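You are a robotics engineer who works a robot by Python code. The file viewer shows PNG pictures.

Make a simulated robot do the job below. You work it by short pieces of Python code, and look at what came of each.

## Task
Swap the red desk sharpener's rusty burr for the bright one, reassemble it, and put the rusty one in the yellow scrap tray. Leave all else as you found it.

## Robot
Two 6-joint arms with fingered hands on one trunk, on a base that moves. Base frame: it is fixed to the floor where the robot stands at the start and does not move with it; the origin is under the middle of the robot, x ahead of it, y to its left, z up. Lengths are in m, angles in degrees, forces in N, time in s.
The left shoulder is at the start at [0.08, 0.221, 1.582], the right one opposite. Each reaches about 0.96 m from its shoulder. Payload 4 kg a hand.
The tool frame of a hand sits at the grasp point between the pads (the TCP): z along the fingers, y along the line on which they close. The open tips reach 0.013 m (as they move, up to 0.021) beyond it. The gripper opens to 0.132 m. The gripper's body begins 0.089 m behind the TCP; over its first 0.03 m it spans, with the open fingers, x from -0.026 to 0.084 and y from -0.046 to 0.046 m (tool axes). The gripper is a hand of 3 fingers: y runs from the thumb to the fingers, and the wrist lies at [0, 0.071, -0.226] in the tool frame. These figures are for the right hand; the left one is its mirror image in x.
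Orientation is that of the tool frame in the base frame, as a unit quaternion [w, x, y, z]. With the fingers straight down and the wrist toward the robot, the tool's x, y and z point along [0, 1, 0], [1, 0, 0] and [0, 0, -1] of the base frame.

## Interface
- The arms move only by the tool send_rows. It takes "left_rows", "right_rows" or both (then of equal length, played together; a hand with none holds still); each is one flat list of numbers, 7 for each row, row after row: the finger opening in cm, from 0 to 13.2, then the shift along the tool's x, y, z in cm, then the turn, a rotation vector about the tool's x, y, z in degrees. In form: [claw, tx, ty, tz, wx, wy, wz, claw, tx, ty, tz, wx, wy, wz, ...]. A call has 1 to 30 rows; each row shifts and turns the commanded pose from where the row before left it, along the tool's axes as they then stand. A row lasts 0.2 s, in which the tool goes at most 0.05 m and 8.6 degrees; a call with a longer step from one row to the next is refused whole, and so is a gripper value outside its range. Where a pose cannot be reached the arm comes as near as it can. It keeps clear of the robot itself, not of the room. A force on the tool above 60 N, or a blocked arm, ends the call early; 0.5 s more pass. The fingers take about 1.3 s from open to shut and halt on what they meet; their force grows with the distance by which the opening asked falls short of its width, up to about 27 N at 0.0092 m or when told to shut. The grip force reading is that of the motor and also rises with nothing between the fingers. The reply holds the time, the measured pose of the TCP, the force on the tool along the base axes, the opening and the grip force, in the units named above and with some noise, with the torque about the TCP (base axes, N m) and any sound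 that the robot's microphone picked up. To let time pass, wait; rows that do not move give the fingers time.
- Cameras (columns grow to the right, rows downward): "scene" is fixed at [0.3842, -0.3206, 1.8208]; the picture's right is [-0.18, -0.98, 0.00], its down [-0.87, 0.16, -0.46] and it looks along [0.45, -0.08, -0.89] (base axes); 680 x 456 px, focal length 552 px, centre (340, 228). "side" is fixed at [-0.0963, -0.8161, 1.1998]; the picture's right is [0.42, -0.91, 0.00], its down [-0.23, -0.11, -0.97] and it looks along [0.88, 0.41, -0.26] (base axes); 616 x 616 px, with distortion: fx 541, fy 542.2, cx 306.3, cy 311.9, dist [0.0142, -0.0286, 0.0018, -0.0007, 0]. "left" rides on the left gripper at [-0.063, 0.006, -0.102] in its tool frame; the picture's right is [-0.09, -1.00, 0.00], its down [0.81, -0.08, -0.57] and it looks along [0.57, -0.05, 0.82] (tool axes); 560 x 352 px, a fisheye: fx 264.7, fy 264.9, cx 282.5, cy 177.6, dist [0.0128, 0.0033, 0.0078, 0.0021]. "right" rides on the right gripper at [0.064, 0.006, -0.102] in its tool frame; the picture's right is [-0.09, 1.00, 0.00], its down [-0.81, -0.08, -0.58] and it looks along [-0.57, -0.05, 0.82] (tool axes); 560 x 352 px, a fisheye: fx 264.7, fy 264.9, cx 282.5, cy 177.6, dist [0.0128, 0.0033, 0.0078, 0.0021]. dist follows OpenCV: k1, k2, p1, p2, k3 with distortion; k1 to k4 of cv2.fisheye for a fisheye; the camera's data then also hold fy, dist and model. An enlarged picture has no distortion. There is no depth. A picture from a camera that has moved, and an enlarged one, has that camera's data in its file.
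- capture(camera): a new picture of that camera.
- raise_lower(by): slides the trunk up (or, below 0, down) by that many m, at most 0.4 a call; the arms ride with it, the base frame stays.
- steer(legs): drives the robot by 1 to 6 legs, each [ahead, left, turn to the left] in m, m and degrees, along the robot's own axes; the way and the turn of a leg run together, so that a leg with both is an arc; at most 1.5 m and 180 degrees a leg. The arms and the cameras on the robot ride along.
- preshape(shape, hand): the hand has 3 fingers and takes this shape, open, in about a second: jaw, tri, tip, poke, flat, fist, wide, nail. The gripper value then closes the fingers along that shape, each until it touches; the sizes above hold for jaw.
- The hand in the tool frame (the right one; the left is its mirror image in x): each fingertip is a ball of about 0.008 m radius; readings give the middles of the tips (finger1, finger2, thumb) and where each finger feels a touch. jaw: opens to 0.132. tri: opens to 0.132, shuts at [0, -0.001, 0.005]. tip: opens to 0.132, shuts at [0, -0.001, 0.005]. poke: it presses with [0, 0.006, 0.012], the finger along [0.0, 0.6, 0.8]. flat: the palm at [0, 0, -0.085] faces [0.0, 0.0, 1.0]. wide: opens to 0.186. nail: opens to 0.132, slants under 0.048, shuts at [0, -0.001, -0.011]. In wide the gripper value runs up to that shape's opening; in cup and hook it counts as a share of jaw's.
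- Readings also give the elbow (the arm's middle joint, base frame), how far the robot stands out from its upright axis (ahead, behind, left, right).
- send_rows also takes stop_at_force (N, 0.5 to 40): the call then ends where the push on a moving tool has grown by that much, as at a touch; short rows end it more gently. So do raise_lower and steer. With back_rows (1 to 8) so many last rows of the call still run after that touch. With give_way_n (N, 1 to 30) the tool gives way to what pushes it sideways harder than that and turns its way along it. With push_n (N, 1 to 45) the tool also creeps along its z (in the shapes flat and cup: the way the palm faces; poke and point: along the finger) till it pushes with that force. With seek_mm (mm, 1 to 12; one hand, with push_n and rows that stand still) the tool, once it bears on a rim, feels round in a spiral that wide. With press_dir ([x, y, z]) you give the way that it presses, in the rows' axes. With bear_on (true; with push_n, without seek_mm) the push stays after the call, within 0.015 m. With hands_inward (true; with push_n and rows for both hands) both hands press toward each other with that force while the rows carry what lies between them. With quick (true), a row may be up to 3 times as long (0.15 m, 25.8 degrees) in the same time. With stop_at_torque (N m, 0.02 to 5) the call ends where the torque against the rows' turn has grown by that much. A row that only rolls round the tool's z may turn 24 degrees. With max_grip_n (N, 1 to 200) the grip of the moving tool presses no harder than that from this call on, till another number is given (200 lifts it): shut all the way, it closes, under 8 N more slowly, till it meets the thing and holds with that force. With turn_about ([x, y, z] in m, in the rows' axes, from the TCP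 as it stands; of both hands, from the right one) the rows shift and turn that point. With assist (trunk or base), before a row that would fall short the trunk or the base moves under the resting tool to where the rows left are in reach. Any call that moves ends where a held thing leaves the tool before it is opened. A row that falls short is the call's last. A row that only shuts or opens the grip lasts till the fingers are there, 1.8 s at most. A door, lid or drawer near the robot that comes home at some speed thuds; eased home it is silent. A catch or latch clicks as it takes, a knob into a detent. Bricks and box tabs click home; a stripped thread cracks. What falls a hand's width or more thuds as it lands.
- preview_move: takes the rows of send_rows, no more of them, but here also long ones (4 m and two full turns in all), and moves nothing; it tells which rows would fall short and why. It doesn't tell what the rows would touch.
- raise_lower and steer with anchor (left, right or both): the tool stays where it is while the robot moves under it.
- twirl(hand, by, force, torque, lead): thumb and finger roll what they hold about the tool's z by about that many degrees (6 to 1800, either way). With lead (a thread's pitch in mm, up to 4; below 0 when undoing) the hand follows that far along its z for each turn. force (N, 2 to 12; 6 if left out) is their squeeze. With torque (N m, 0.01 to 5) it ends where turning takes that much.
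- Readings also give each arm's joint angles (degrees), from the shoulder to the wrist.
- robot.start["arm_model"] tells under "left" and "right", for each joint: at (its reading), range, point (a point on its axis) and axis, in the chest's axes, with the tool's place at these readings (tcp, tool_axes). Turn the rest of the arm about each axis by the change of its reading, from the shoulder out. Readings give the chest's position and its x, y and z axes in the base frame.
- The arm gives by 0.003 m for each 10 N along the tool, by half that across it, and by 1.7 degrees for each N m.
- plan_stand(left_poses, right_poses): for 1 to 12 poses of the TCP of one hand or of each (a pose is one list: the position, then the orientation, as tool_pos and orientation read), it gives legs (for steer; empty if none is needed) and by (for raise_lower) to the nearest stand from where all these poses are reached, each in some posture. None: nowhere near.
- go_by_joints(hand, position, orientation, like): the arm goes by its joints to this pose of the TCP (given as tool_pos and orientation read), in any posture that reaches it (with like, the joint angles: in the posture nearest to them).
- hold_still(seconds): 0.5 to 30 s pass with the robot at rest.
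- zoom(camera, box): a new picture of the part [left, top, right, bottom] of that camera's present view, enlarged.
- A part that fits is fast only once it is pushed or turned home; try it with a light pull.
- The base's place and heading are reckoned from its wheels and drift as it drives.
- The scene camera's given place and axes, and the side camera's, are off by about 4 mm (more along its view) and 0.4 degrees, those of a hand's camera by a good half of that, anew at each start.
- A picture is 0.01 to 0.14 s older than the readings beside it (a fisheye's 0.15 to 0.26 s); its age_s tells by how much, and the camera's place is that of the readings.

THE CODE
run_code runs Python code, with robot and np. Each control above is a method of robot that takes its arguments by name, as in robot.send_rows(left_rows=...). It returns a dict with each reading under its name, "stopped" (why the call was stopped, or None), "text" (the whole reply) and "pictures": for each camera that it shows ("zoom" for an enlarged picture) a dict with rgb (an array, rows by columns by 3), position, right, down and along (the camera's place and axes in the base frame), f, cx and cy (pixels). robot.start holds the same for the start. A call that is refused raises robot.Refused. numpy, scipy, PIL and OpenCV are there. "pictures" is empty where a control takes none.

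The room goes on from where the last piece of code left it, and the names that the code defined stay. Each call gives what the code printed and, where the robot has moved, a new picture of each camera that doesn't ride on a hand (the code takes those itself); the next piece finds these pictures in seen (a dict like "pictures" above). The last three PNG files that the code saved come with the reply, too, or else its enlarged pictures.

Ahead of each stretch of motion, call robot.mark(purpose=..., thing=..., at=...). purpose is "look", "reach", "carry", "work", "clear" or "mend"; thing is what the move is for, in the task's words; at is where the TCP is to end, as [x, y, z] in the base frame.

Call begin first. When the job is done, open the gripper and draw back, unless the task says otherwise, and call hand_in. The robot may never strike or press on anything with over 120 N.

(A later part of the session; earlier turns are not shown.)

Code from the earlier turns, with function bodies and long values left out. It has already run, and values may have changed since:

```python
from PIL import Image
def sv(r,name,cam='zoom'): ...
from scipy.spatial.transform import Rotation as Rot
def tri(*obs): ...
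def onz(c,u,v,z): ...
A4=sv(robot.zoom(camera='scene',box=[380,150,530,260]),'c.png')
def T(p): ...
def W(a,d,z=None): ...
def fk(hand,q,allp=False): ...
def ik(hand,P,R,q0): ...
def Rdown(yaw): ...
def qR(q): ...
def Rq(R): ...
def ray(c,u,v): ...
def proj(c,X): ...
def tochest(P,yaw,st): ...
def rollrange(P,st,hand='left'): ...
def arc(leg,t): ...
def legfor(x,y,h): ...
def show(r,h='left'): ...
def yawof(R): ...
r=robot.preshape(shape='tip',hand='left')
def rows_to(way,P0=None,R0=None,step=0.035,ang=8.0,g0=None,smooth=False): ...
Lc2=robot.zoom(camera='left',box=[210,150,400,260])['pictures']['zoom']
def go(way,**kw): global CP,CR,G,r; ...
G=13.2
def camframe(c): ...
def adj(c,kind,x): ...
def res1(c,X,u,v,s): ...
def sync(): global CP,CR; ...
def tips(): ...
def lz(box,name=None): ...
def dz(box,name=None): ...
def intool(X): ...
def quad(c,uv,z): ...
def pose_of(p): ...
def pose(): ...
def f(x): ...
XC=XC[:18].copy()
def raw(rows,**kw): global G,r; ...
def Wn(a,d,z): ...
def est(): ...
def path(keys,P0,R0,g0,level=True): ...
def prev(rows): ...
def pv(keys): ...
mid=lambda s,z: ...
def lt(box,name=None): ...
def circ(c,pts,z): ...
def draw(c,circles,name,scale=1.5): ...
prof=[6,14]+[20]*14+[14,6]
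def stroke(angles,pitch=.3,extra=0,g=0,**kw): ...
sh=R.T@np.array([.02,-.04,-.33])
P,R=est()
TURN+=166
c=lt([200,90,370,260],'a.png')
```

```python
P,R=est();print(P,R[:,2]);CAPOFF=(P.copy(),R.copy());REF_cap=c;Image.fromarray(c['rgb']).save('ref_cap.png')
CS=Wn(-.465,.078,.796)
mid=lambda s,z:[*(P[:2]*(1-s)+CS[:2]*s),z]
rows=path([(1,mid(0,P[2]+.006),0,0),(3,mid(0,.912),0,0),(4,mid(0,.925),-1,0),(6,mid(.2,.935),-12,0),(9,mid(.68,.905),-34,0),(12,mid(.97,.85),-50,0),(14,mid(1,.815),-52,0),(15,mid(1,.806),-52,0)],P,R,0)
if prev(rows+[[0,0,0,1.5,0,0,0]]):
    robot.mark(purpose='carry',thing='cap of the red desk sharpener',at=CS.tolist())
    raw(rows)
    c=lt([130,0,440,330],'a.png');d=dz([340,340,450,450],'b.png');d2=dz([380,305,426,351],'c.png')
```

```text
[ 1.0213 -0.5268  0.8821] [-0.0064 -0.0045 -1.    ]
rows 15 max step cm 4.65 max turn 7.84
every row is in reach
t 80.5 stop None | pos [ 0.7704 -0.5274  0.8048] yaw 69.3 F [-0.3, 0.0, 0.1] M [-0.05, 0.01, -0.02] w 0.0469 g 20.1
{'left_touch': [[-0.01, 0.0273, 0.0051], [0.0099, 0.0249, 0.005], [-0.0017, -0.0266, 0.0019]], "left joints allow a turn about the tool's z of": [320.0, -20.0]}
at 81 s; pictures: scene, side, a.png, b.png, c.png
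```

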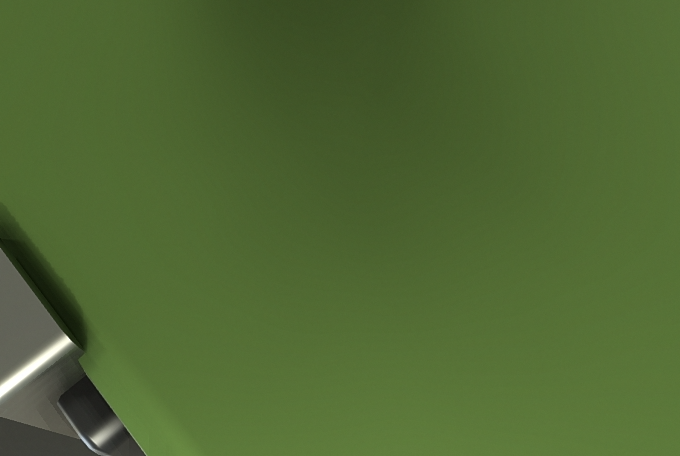

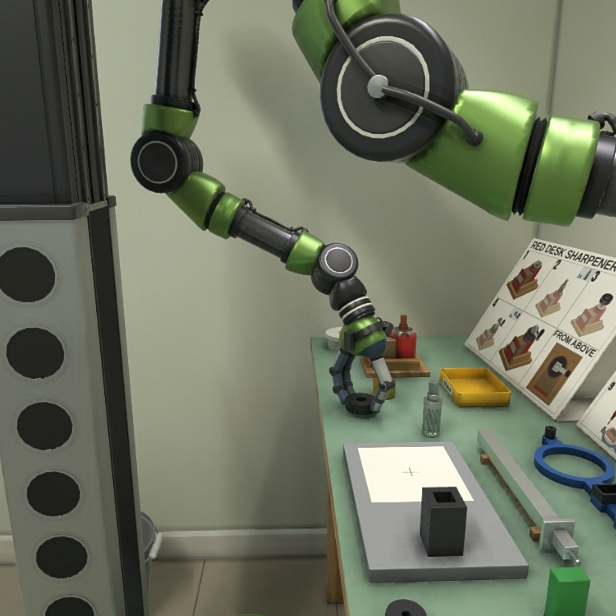

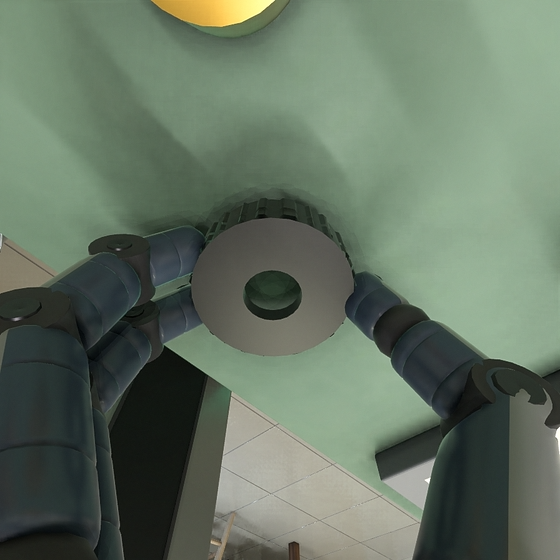

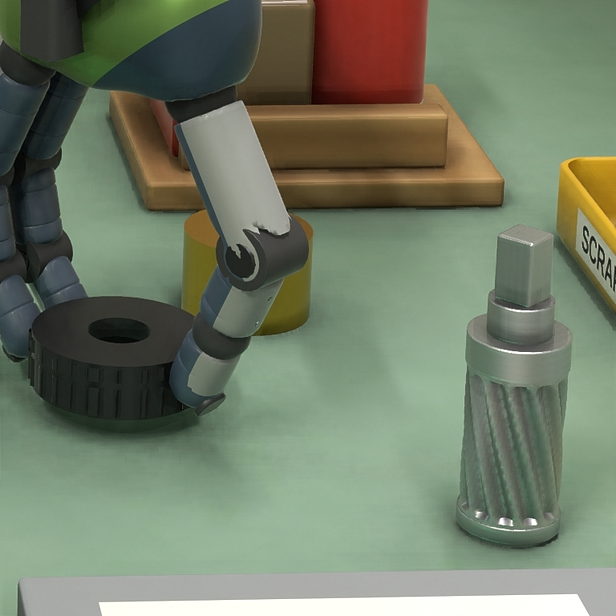

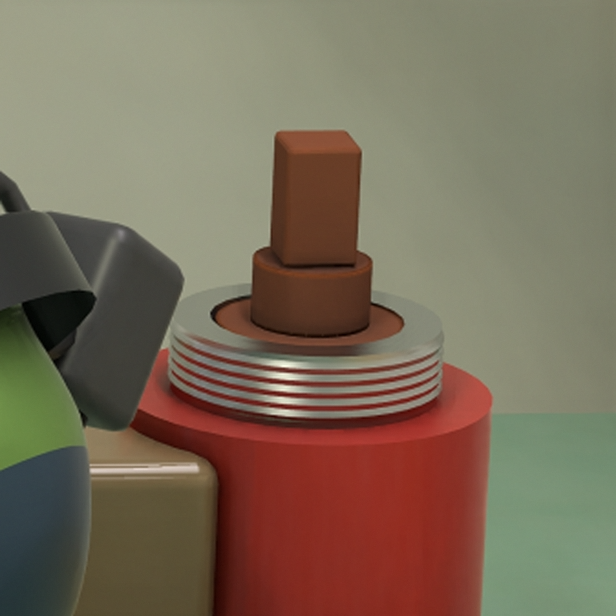

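```python
REF_seat=d2;Image.fromarray(d2['rgb']).save('ref_seat.png')
raw([[0,0,0,.35,0,0,0]]+[[0,0,0,.2,0,0,0]]*5,stop_at_force=3)
P,R=est();print(P,R[:,2]);CAPP=(P.copy(),R.copy())
if r['stopped']:
    robot.mark(purpose='clear',thing='cap of the red desk sharpener',at=(P+[0,0,.006]).tolist())
    raw([[6.4,0,0,0,0,0,0],[6.6,0,0,-.6,0,0,0]])
CAPC=lt([200,80,370,250],'a.png');d=dz([330,360,410,440],'b.png')
```

```text
t 82.4 stop stopped in row 6 (left hand): the force on the tool changed by as much as was asked; the commanded pose now lies on the row's line, as far along as the tool got | pos [ 0.7702 -0.5288  0.7956] yaw 69.4 F [-0.7, 0.5, 0.4] M [0.03, -0.02, -0.02] w 0.0469 g 20.4
{'left_touch': [[-0.0107, 0.0267, 0.0043], [0.0106, 0.0251, 0.0058], [-0.0006, -0.027, 0.0026]], "left joints allow a turn about the tool's z of": [320.0, -20.0], 'stopped in row 6 (left hand)': "the force on the tool changed by as much as was asked; the commanded pose now lies on the row's line, as far along as the tool got"}
[ 0.77   -0.5287  0.7954] [ 0.0101  0.0048 -0.9999]
t 84.1 stop None | pos [ 0.7702 -0.5284  0.8016] yaw 69.3 F [0.1, -0.6, -0.2] M [-0.04, -0.01, 0.0] w 0.0661 g 0.1
{"left joints allow a turn about the tool's z of": [320.0, -20.0]}
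at 84 s; pictures: scene, side, ref_seat.png, a.png, b.png
```

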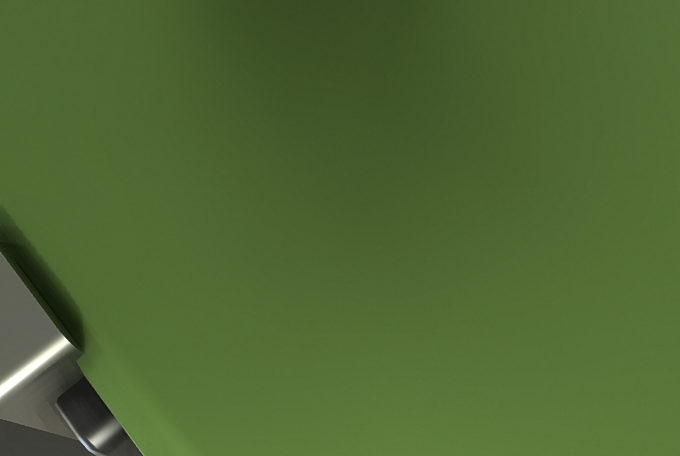

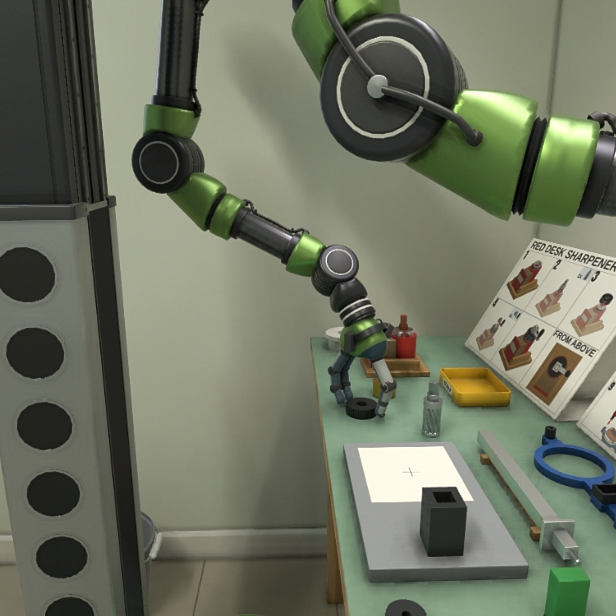

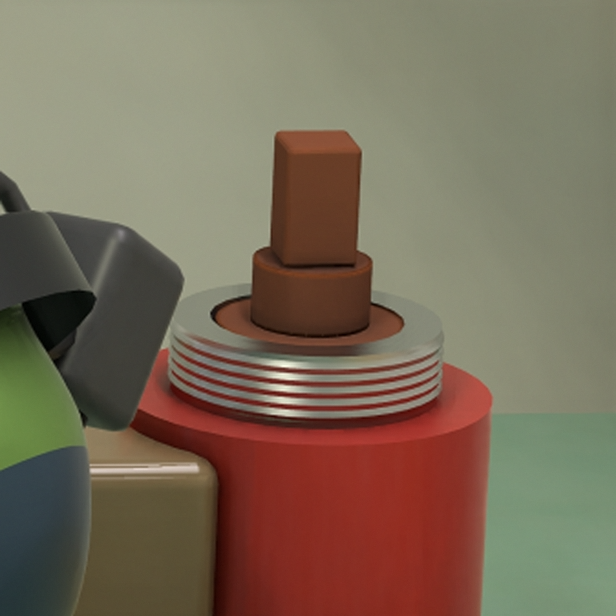

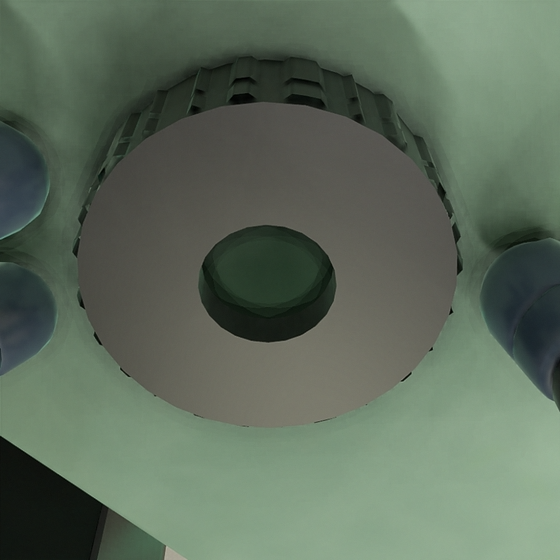

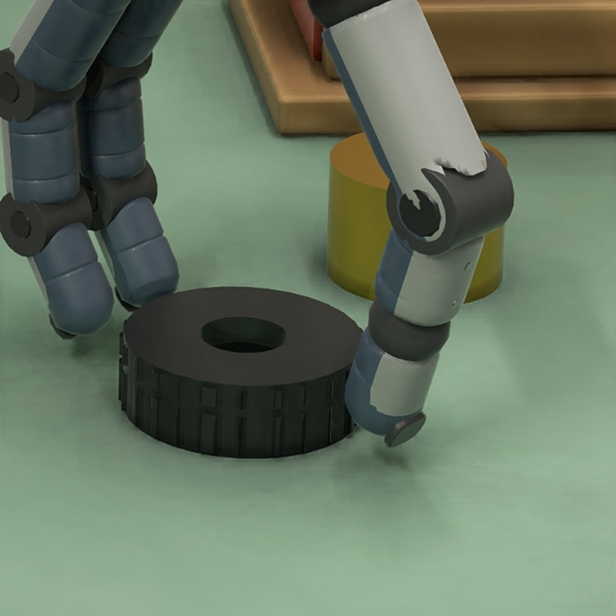

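```python
import re
def cmdpose():
    def tp(x,y,z):
        t=robot.preview_move(left_rows=[float(G),x,y,z,0,0,0])['text']
        a=np.array(eval(re.search(r'\(base frame\): (\[\[.*\]\])',t).group(1)));return a.mean(0)
    z=(tp(0,0,150)-tp(0,0,-150))/3;y=(tp(0,150,0)-tp(0,-150,0))/3
    R=Rot.from_matrix(np.array([np.cross(y,z),y,z]).T).as_matrix()
    return tp(0,0,0)-R@np.mean(r['left_fingertips'],0),R
Pc,Rc=cmdpose();print(Pc,Rc[:,2],yawof(Rc))
Pp,Rp=pose();print(Pp,Rp[:,2],yawof(Rp));print(r['left_tool_pos'],qR(r['left_orientation'])[:,2],r['chest axes'])
```

```text
[ 0.7699 -0.5277  0.8018] [ 0.0065 -0.0002 -1.    ] 69.14671566463306
[ 0.7699 -0.5274  0.8017] [ 0.0099  0.0032 -0.9999] 69.36469972275029
[0.7702, -0.5284, 0.8016] [ 0.0086  0.0025 -1.    ] [[0.5685, -0.8227, -0.0016], [0.8227, 0.5685, 0.0008], [0.0003, -0.0018, 1.0]]
at 84 s; pictures: scene, side
```

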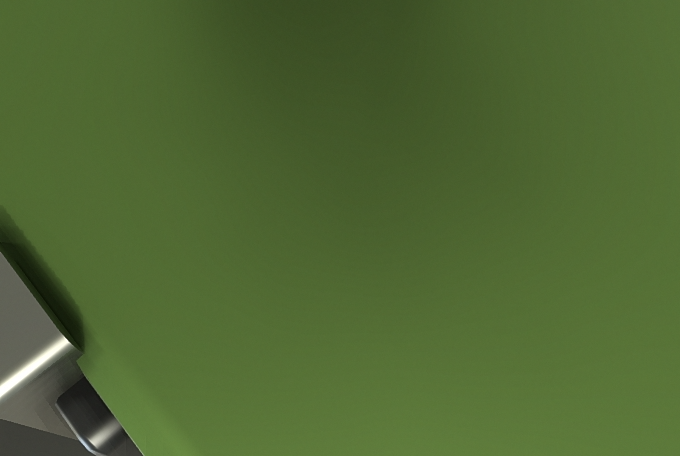

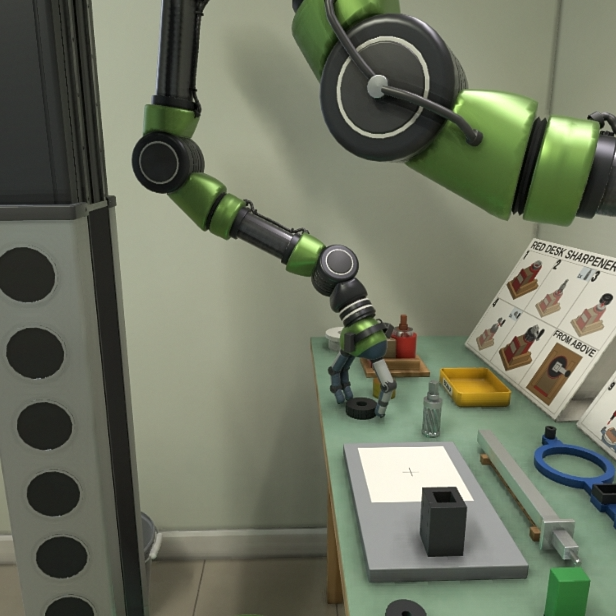

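```python
P,R=cmdpose();AX=np.array([1.0218,-0.5269]);dy=118-yawof(R)
mid=lambda s,z:[*(P[:2]*(1-s)+AX*s),z]
rows=path([(2,mid(.01,.84),4,6.4),(5,mid(.3,.905),22,5),(8,mid(.78,.93),41,3.8),(11,mid(1,.921),dy,3.2),(13,mid(1,.901),dy,3.0),(14,mid(1,.8955),dy,2.8)],P,R,6.6)
if prev(rows):
    robot.mark(purpose='reach',thing='rusty burr',at=[*AX.tolist(),.8955])
    raw(rows)
    print(cmdpose()[0],est()[0],est()[1][:,2])
    c=lt([220,110,350,240],'a.png');d=dz([380,305,426,351],'c.png')
```

```text
rows 14 max step cm 4.68 max turn 6.96
every row is in reach
t 87.3 stop None | pos [ 1.0222 -0.5272  0.8952] yaw 118.0 F [0.2, 0.6, 0.5] M [-0.01, 0.01, -0.02] w 0.03 g 0.0
{"left joints allow a turn about the tool's z of": [140.0, -10.0]}
[ 1.0215 -0.5272  0.895 ] [ 1.0218 -0.5267  0.8956] [-0.0048 -0.003  -1.    ]
at 87 s; pictures: scene, side, a.png, c.png
```

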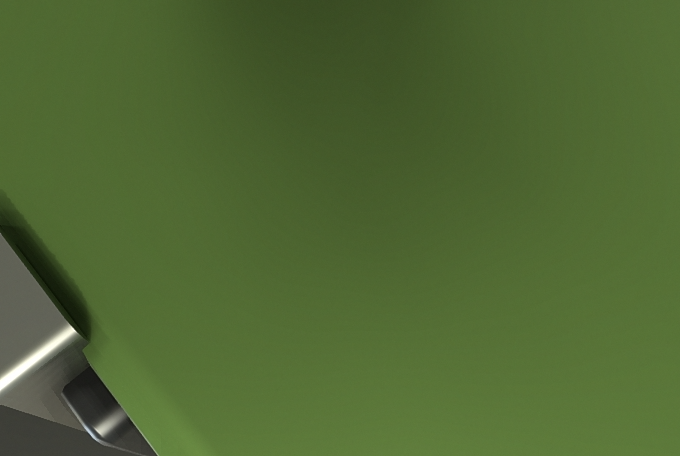

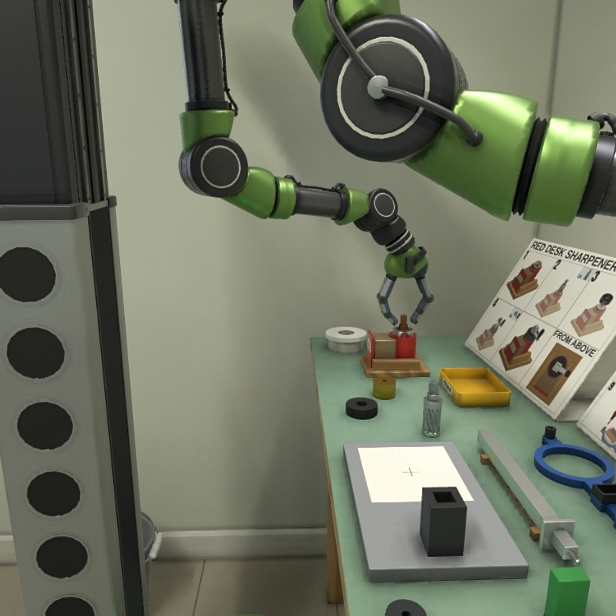

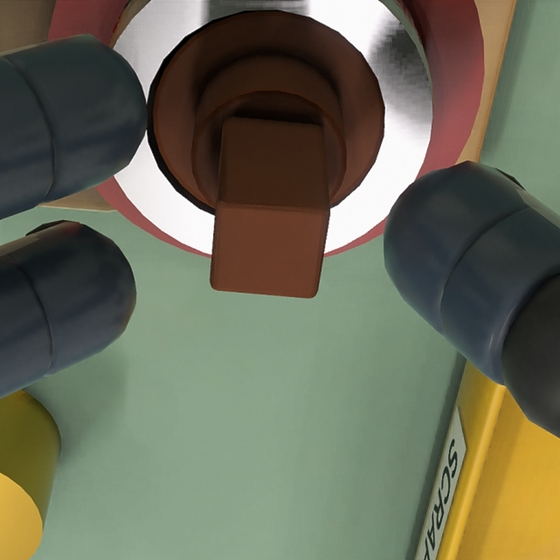

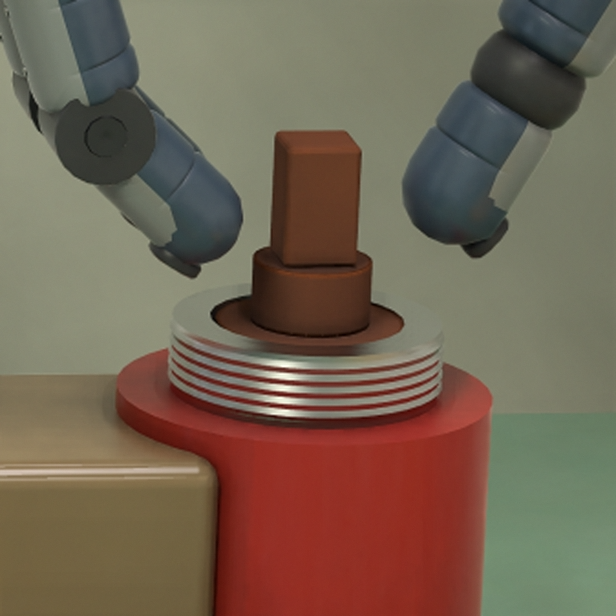

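```python
def quadt(c,uv,z):
    H=np.array([onz(c,u,v,z) for u,v in uv])
    print('z',z,'centre',H.mean(0),[(round(float(np.linalg.norm(H[(i+1)%4]-H[i])),4),round(float(np.degrees(np.arctan2(*(H[(i+1)%4]-H[i])[1::-1]))),1)) for i in range(4)])
    return H
for z in (-.0035,-.0045,-.0055): quadt(c,[(215,203),(330,209),(319,299),(210,291)],z)
bore=[(147,115),(160,65),(200,27),(262,10),(330,26),(372,68),(385,120),(370,170),(170,181),(210,212)]
for z in (.025,.0265,.028): print(z,circ(c,bore,z))
REF_sq=c;Image.fromarray(c['rgb']).save('ref_sq.png')
```

```text
z -0.0035 centre [-0.0006 -0.0014 -0.0035] [(0.0122, -91.6), (0.0117, -0.9), (0.0122, 90.1), (0.0113, 179.3)]
z -0.0045 centre [-0.0013 -0.0014 -0.0045] [(0.012, -91.6), (0.0116, -0.9), (0.0121, 90.1), (0.0112, 179.3)]
z -0.0055 centre [-0.0019 -0.0013 -0.0055] [(0.0119, -91.6), (0.0115, -0.9), (0.012, 90.1), (0.0111, 179.3)]
0.025 (array([-0.0018, -0.001 ]), np.float64(0.01535031759968808), np.float64(6.918620009697681e-05))
0.0265 (array([-0.001, -0.001]), np.float64(0.015529926250247154), np.float64(6.999572341504741e-05))
0.028 (array([-0.0003, -0.0011]), np.float64(0.015709534900806208), np.float64(7.080524673311647e-05))
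at 87 s; pictures: ref_sq.png
```

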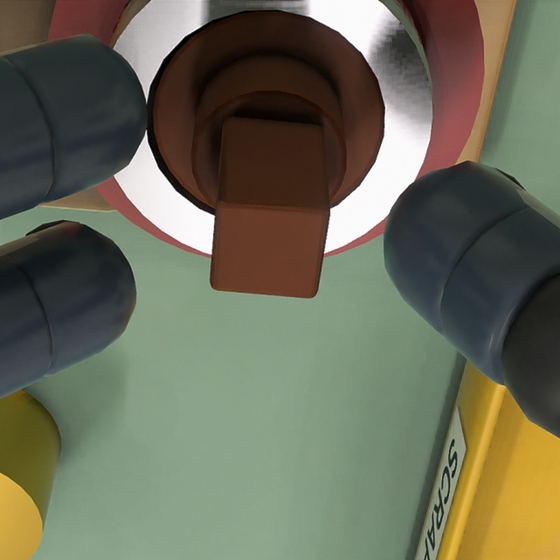

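```python
raw([[2.2,-.08,-.17,0,0,0,0],[0,0,0,0,0,0,0],[0,0,0,0,0,0,0],[0,0,0,0,0,0,0]],max_grip_n=14)
print(r['left_fingertips'],cmdpose()[0])
c=lt([220,110,350,240],'a.png');d=dz([380,305,426,351],'c.png')
```

```text
t 90.0 stop None | pos [ 1.0236 -0.5294  0.8959] yaw 118.0 F [1.1, -2.8, 0.1] M [-0.01, 0.01, -0.01] w 0.0065 g 14.0
{'left_mean force': [0.78, -0.91, 0.33], 'left_touch': [[-0.0059, 0.007, 0.0032], [0.0054, 0.0079, 0.0048], [-0.0001, -0.0026, 0.0032]], 'right_mean force': [-0.09, 0.09, 0.22], "left joints allow a turn about the tool's z of": [140.0, -10.0]}
[[-0.0121, 0.0062, 0.0046], [0.0123, 0.0115, 0.0055], [-0.0007, -0.0095, 0.003]] [ 1.0231 -0.5285  0.8954]
at 90 s; pictures: scene, side, a.png, c.png
```

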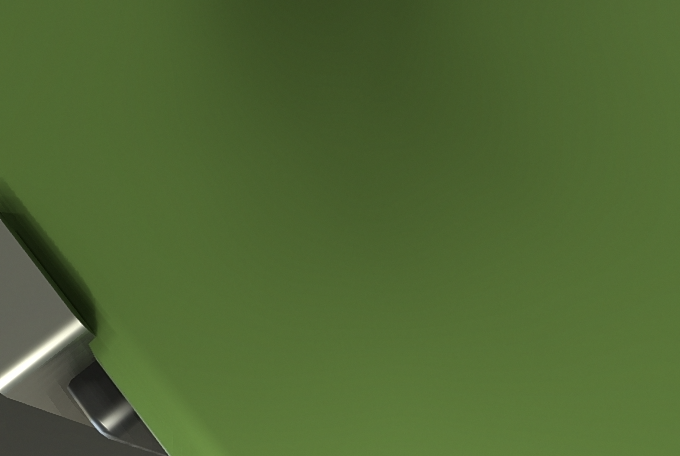

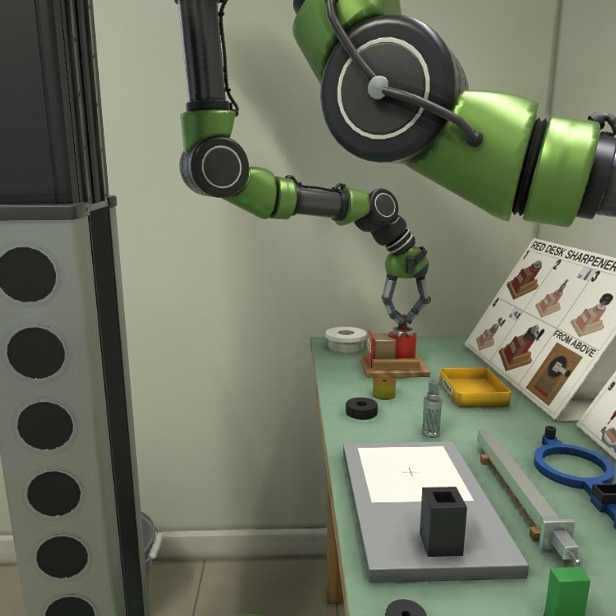

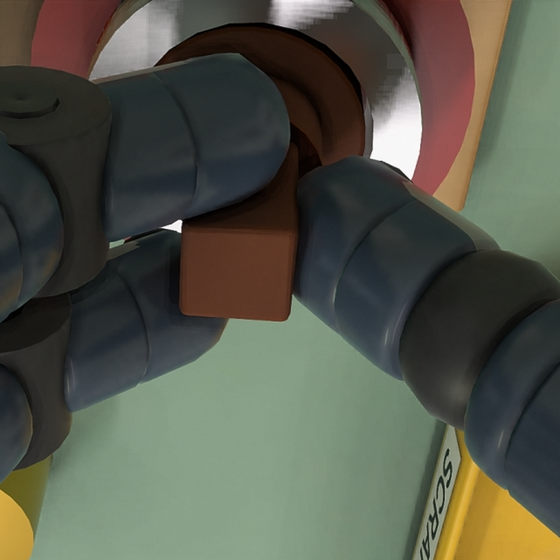

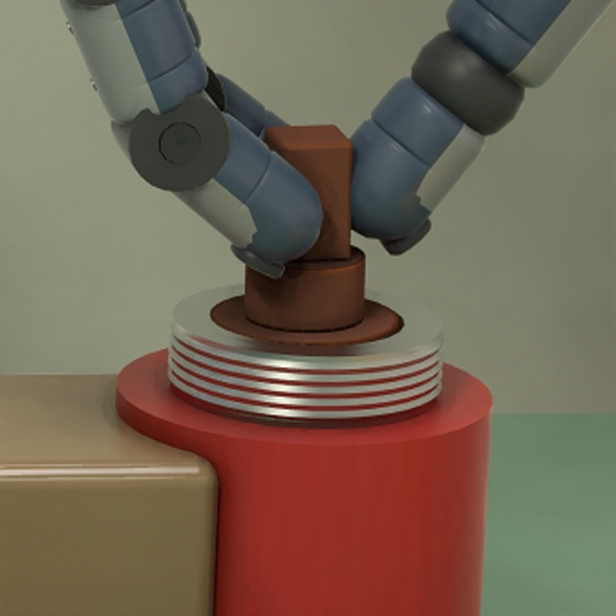

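```python
SEAT=cmdpose()
robot.mark(purpose='work',thing='rusty burr',at=[1.023,-.529,.975])
raw([[0,.01,-.03,-.4,0,0,0],[0,0,-.02,-.9,0,0,0],[0,0,0,-1.2,0,0,0],[0,0,0,-1.2,0,0,0]],stop_at_force=10)
print(r['left_fingertips'])
c=lt([220,110,350,240],'a.png');d=dz([365,280,445,360],'c.png')
```

```text
t 92.1 stop None | pos [ 1.0237 -0.5283  0.931 ] yaw 118.0 F [0.8, -1.8, -4.5] M [-0.03, 0.02, 0.0] w 0.0046 g 14.1
{'left_touch': [[-0.006, 0.0083, -0.0001], [0.006, 0.0086, 0.0011], [0.0001, -0.0007, 0.0019]], "left joints allow a turn about the tool's z of": [110.0, -10.0]}
[[-0.0129, 0.0051, 0.0036], [0.0121, 0.0059, 0.0028], [0.0001, -0.0076, 0.0013]]
at 92 s; pictures: scene, side, a.png, c.png
```

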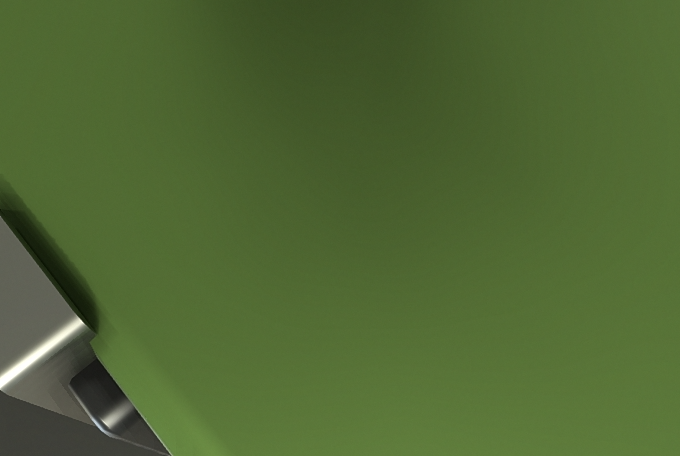

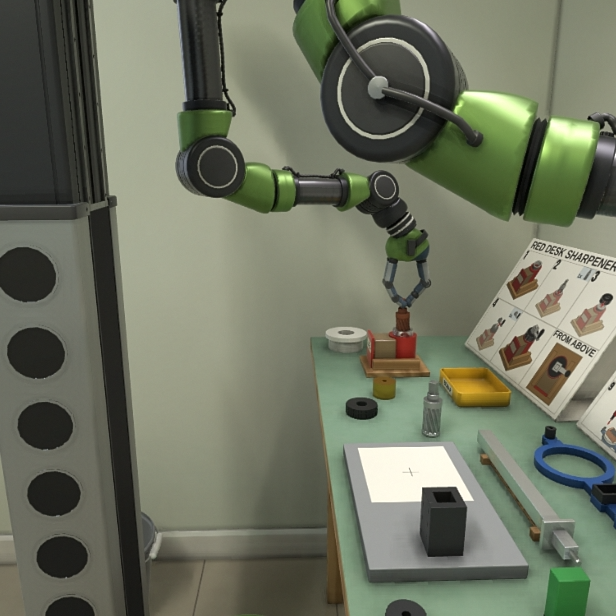

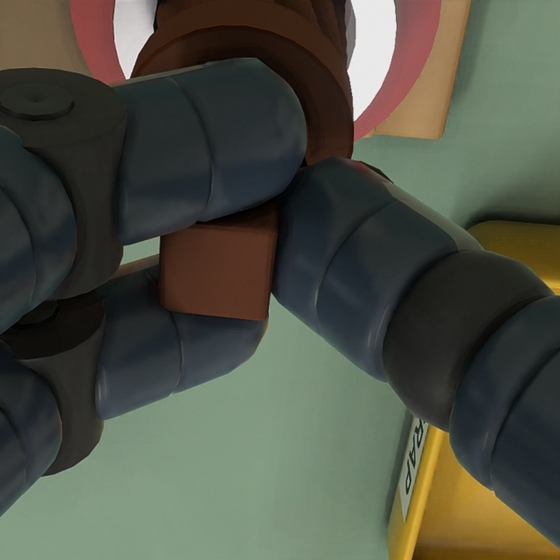

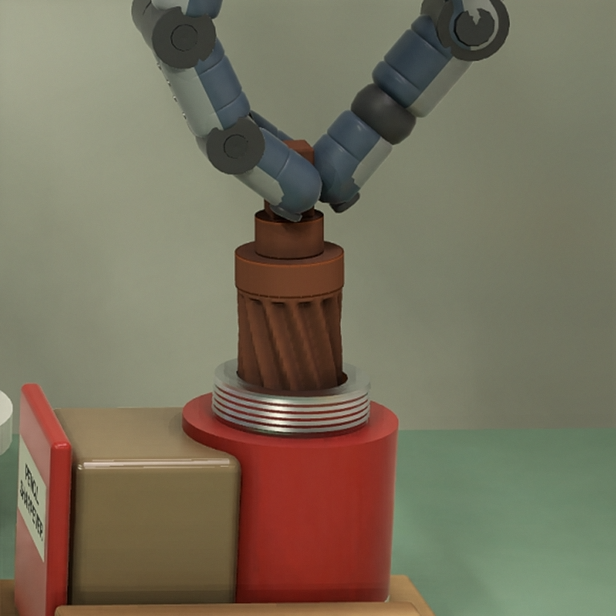

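```python
robot.mark(purpose='mend',thing='rusty burr',at=[1.024,-.530,.8955])
raw([[0,0,-.1,.9,0,0,0],[0,0,-.05,1.1,0,0,0],[0,0,0,.9,0,0,0],[0,0,0,.4,0,0,0],[0,0,0,.25,0,0,0],[0,0,0,.25,0,0,0]],stop_at_force=9)
d=dz([380,305,426,351],'b.png')
print(est()[0])
```

```text
t 94.3 stop None | pos [ 1.0247 -0.532   0.8956] yaw 118.0 F [3.1, -3.0, 1.6] M [0.0, 0.0, -0.02] w 0.0023 g 13.3
{'left_touch': [[-0.0059, 0.0078, -0.0007], [0.0059, 0.0087, -0.0002], [0.0001, -0.0002, 0.002]], "left joints allow a turn about the tool's z of": [140.0, -10.0]}
[ 1.0236 -0.5313  0.8958]
at 94 s; pictures: scene, side, b.png
```

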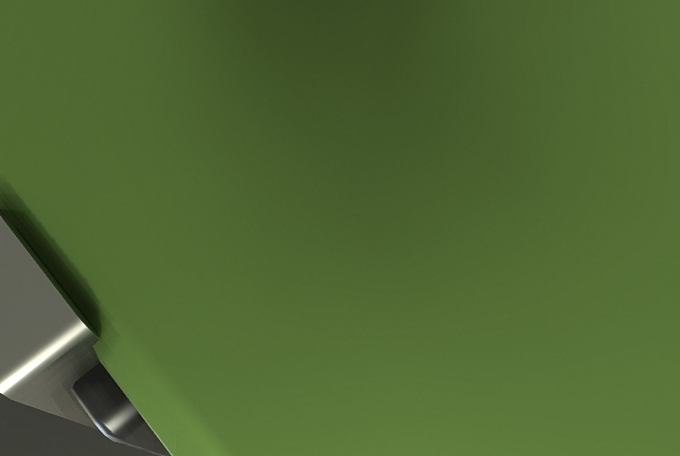

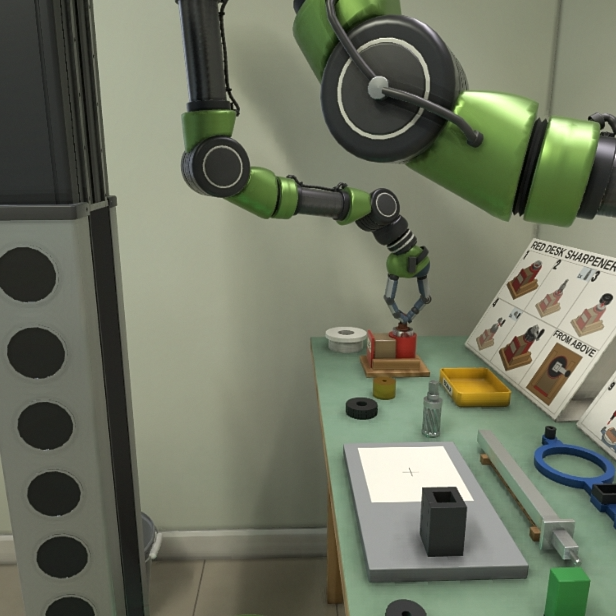

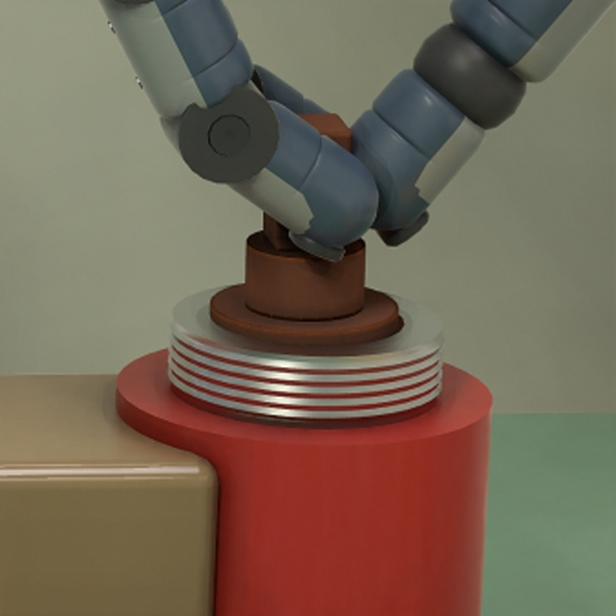

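```python
raw([[0,0,0,.2,0,0,0],[3.2,0,0,0,0,0,0]])
d=dz([380,305,426,351],'b.png');print(r['left_fingertips'])
if 'left_touch' not in r:
    P,R=cmdpose()
    rows=path([(6,[*AX,.8955],73-yawof(R),3.0)],P,R,3.2)
    raw(rows)
    c=lt([220,110,350,240],'a.png');d=dz([380,305,426,351],'c.png');print(cmdpose()[0],est()[0])
```

```text
t 95.7 stop None | pos [ 1.0241 -0.5297  0.8921] yaw 118.0 F [0.0, 0.3, 0.4] M [-0.02, 0.02, 0.01] w 0.0324 g 0.1
{"left joints allow a turn about the tool's z of": [150.0, -10.0]}
[[-0.0127, 0.0237, 0.0052], [0.0118, 0.0236, 0.0049], [-0.0002, -0.0253, 0.004]]
rows 6 max step cm 0.08 max turn 7.5
t 97.4 stop None | pos [ 1.0216 -0.5267  0.8964] yaw 72.9 F [0.4, -0.2, -0.9] M [0.0, 0.0, 0.02] w 0.0303 g 0.0
{"left joints allow a turn about the tool's z of": [90.0, -60.0]}
[ 1.0226 -0.5274  0.8957] [ 1.0218 -0.526   0.8961]
at 97 s; pictures: scene, side, b.png, a.png, c.png
```

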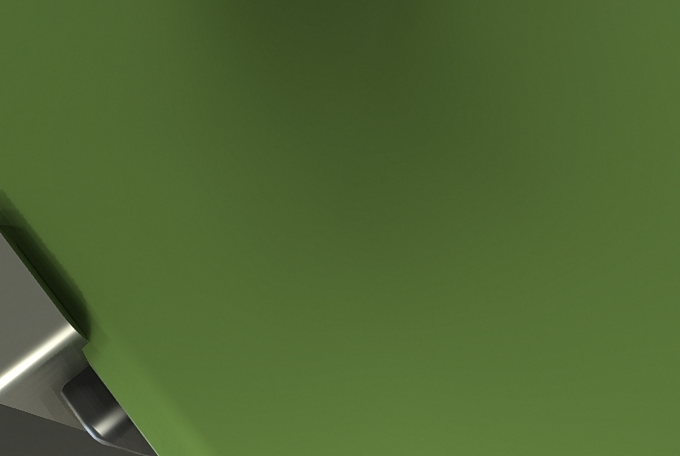

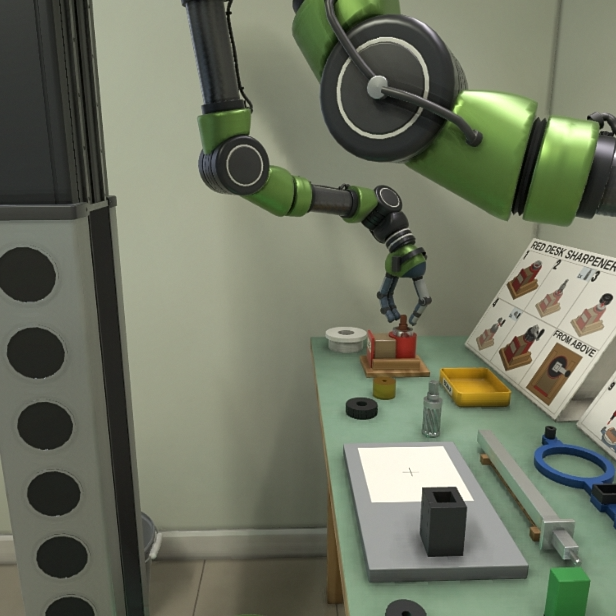

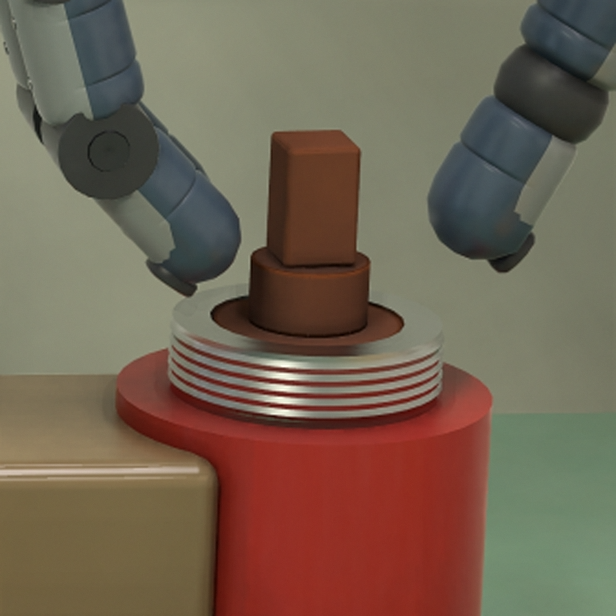

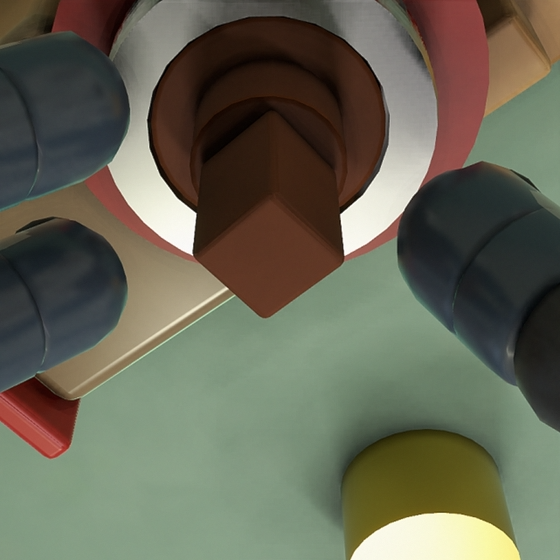

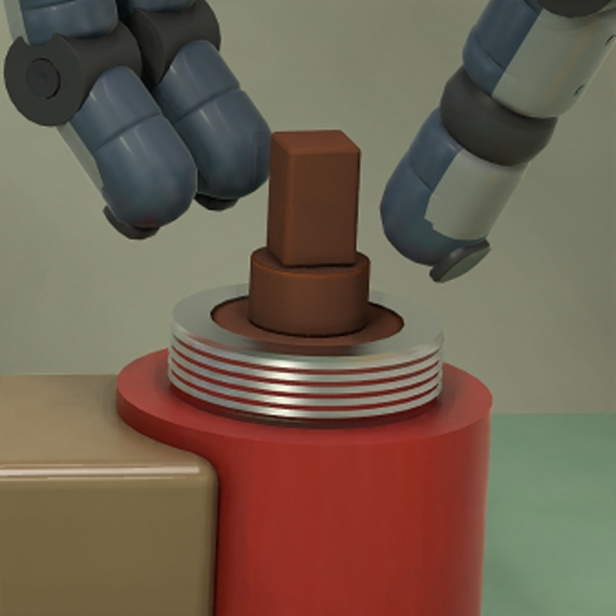

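```python
print('wedged');quadt(c,[(163,223),(278,231),(268,321),(159,311)],-.007)
print('now');quadt(c,[(272,190),(346,262),(264,320),(191,253)],-.004)
print(circ(c,[(149,120),(165,66),(205,30),(268,16),(335,33),(375,72),(390,124),(372,180),(172,186)],.027))
```

```text
wedged
z -0.007 centre [ 0.0003  0.004  -0.007 ] [(0.0119, -90.4), (0.0116, 0.0), (0.0119, 91.5), (0.0112, -179.7)]
now
z -0.004 centre [-0.0002 -0.0014 -0.004 ] [(0.0121, -47.0), (0.0119, 43.7), (0.012, 133.8), (0.0117, -136.8)]
(array([ 0.0001, -0.0016]), np.float64(0.015806036180990357), np.float64(0.00012139880541223154))
at 97 s; pictures: none, as the robot has not moved
```

```python
raw([[2.4,-.04,-.45,0,0,0,-1.5],[0,0,0,0,0,0,0],[0,0,0,0,0,0,0],[0,0,0,0,0,0,0]],max_grip_n=11)
print(r['left_fingertips'],cmdpose()[0])
c=lt([220,110,350,240],'a.png');d=dz([380,305,426,351],'c.png')
```

```text
t 99.6 stop None | pos [ 1.0217 -0.5302  0.8955] yaw 74.5 F [-0.3, -1.1, 0.3] M [-0.02, -0.03, -0.01] w 0.0058 g 8.4
{'left_mean force': [0.07, 0.03, 0.2], 'left_touch': [[-0.0082, 0.0057, 0.0048], [0.0063, 0.004, 0.0055], [-0.0013, -0.0052, 0.0032]], 'right_mean force': [0.08, 0.05, 0.02], "left joints allow a turn about the tool's z of": [100.0, -50.0]}
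[[-0.0122, 0.0105, 0.0057], [0.0122, 0.0081, 0.0045], [-0.0002, -0.0109, 0.0029]] [ 1.0213 -0.5318  0.896 ]
at 100 s; pictures: scene, side, a.png, c.png
```

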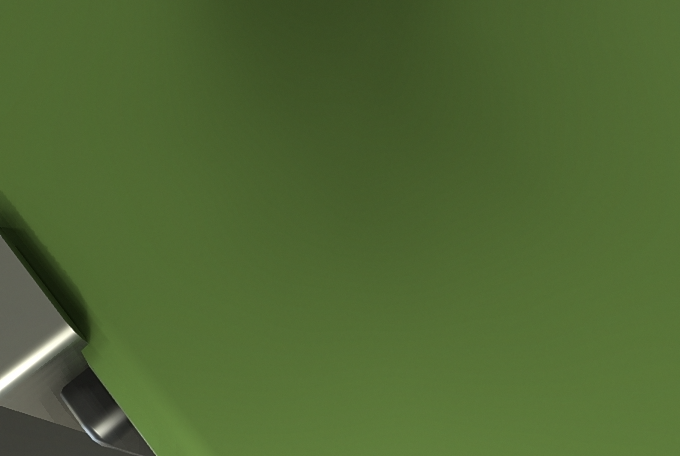

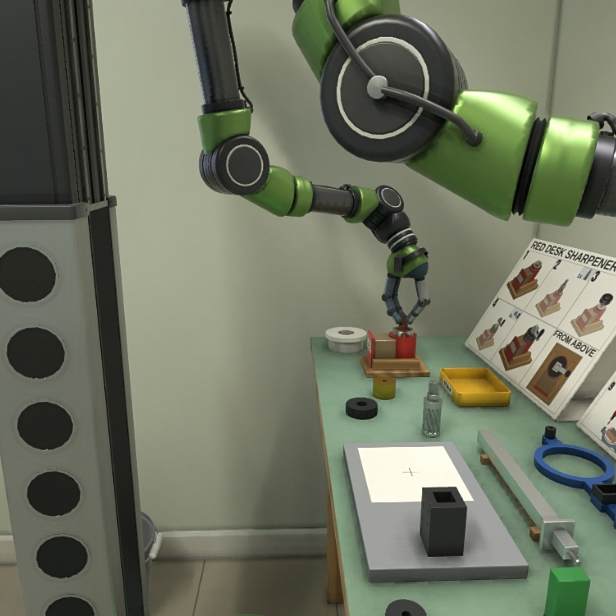

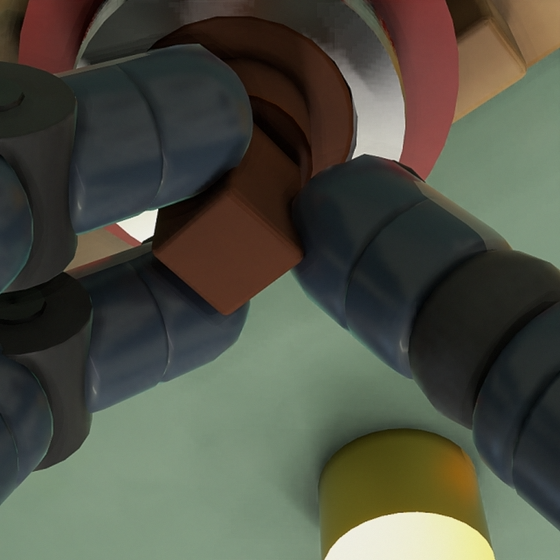

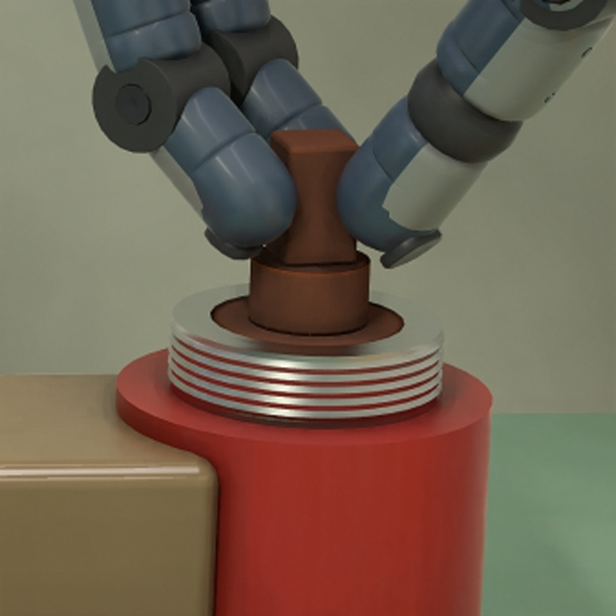

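```python
SEAT=cmdpose();REF_diag=c;Image.fromarray(c['rgb']).save('ref_diag.png')
robot.mark(purpose='work',thing='rusty burr',at=[1.0213,-.5318,.975])
raw([[0,-.02,0,-.5,0,0,0],[0,0,0,-1.2,0,0,0],[0,0,0,-1.6,0,0,0],[0,0,0,-1.6,0,0,0]],max_grip_n=13)
print(r['left_fingertips'])
c=lt([220,110,350,240],'a.png');d=dz([365,275,445,355],'c.png')
```

```text
t 101.0 stop None | pos [ 1.0216 -0.5313  0.9465] yaw 74.5 F [0.1, -0.3, -0.7] M [0.0, 0.01, 0.02] w 0.0059 g 12.7
{'left_touch': [[-0.0086, 0.006, 0.005], [0.0069, 0.0041, 0.0048], [-0.0014, -0.0039, 0.0025]], "left joints allow a turn about the tool's z of": [60.0, -50.0]}
[[-0.0122, 0.0105, 0.0057], [0.0122, 0.0081, 0.0045], [0.0004, -0.0102, 0.0027]]
at 101 s; pictures: scene, side, ref_diag.png, a.png, c.png
```

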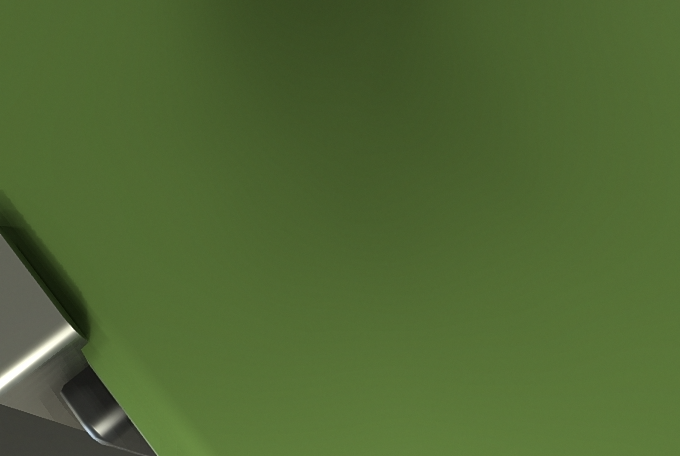

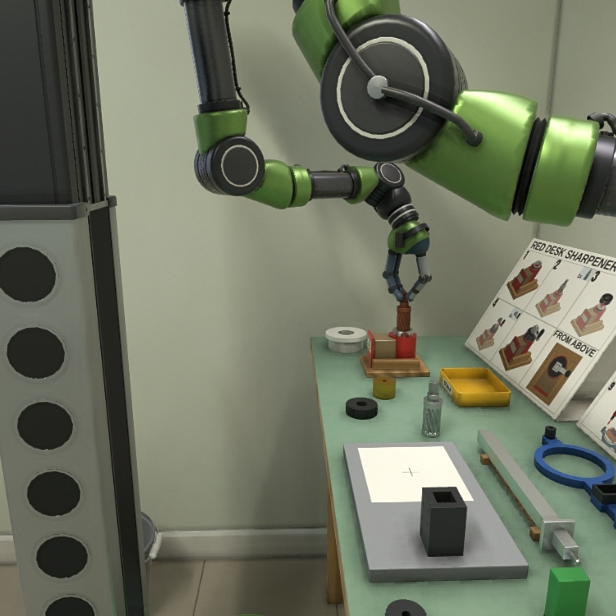

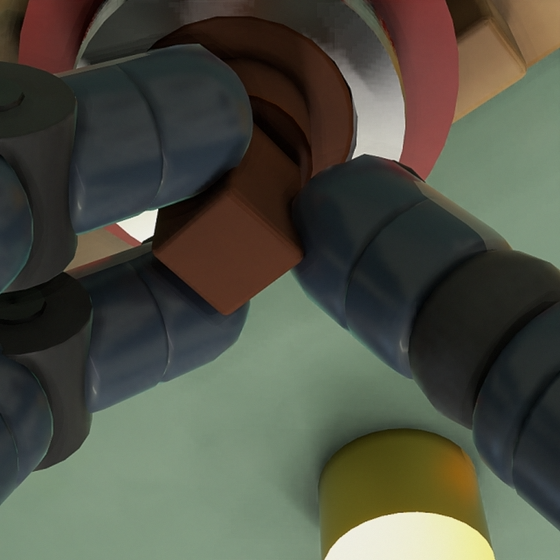

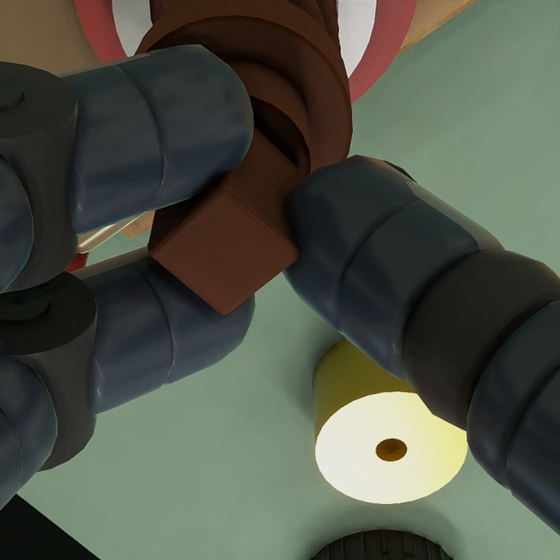

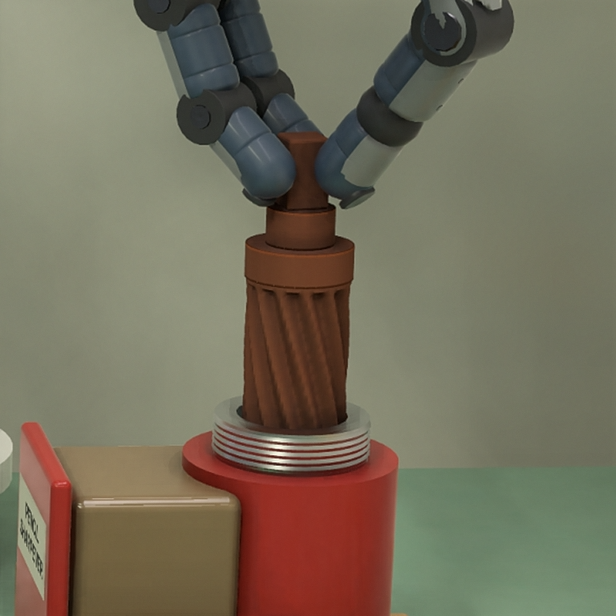

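```python
Lc2['k']=None;cc_=adj(Lc2,'L',XC)
P,R=cmdpose()
tr=np.mean([onz(adj(A4,'S',XC),u,v,.805) for u,v in [(250,143),(385,52),(556,213),(420,319)]],0);print(tr)
TS=np.array([tr[0]-.001,tr[1]+.001,.872])
mid=lambda s,z:[*(P[:2]*(1-s)+TS[:2]*s),z]
rows=path([(1,mid(0,P[2]+.012),0,0),(2,mid(0,.972),0,0),(4,mid(.12,.984),-3,0),(7,mid(.62,.965),-14,0),(10,mid(.97,.915),-23,0),(12,mid(1,.89),-24,0),(13,mid(1,.883),-24,0)],P,R,0)
if prev(rows+[[0,0,0,1.5,0,0,0]]):
    robot.mark(purpose='carry',thing='rusty burr to the yellow scrap tray',at=TS.tolist())
    raw(rows)
    c=lt([130,0,440,330],'a.png');d=dz([420,310,530,420],'b.png');REF_empty=dz([380,305,426,351],'c.png')
```

```text
[ 0.947  -0.6939  0.805 ]
rows 13 max step cm 3.48 max turn 4.1
every row is in reach
t 104.0 stop None | pos [ 0.9454 -0.6918  0.8837] yaw 50.5 F [-0.3, -0.2, -1.3] M [0.03, -0.01, 0.03] w 0.0059 g 12.8
{'left_touch': [[-0.0078, 0.006, 0.0048], [0.0072, 0.004, 0.0034], [-0.0019, -0.0032, 0.0031]], "left joints allow a turn about the tool's z of": [60.0, -60.0]}
at 104 s; pictures: scene, side, a.png, b.png, c.png
```

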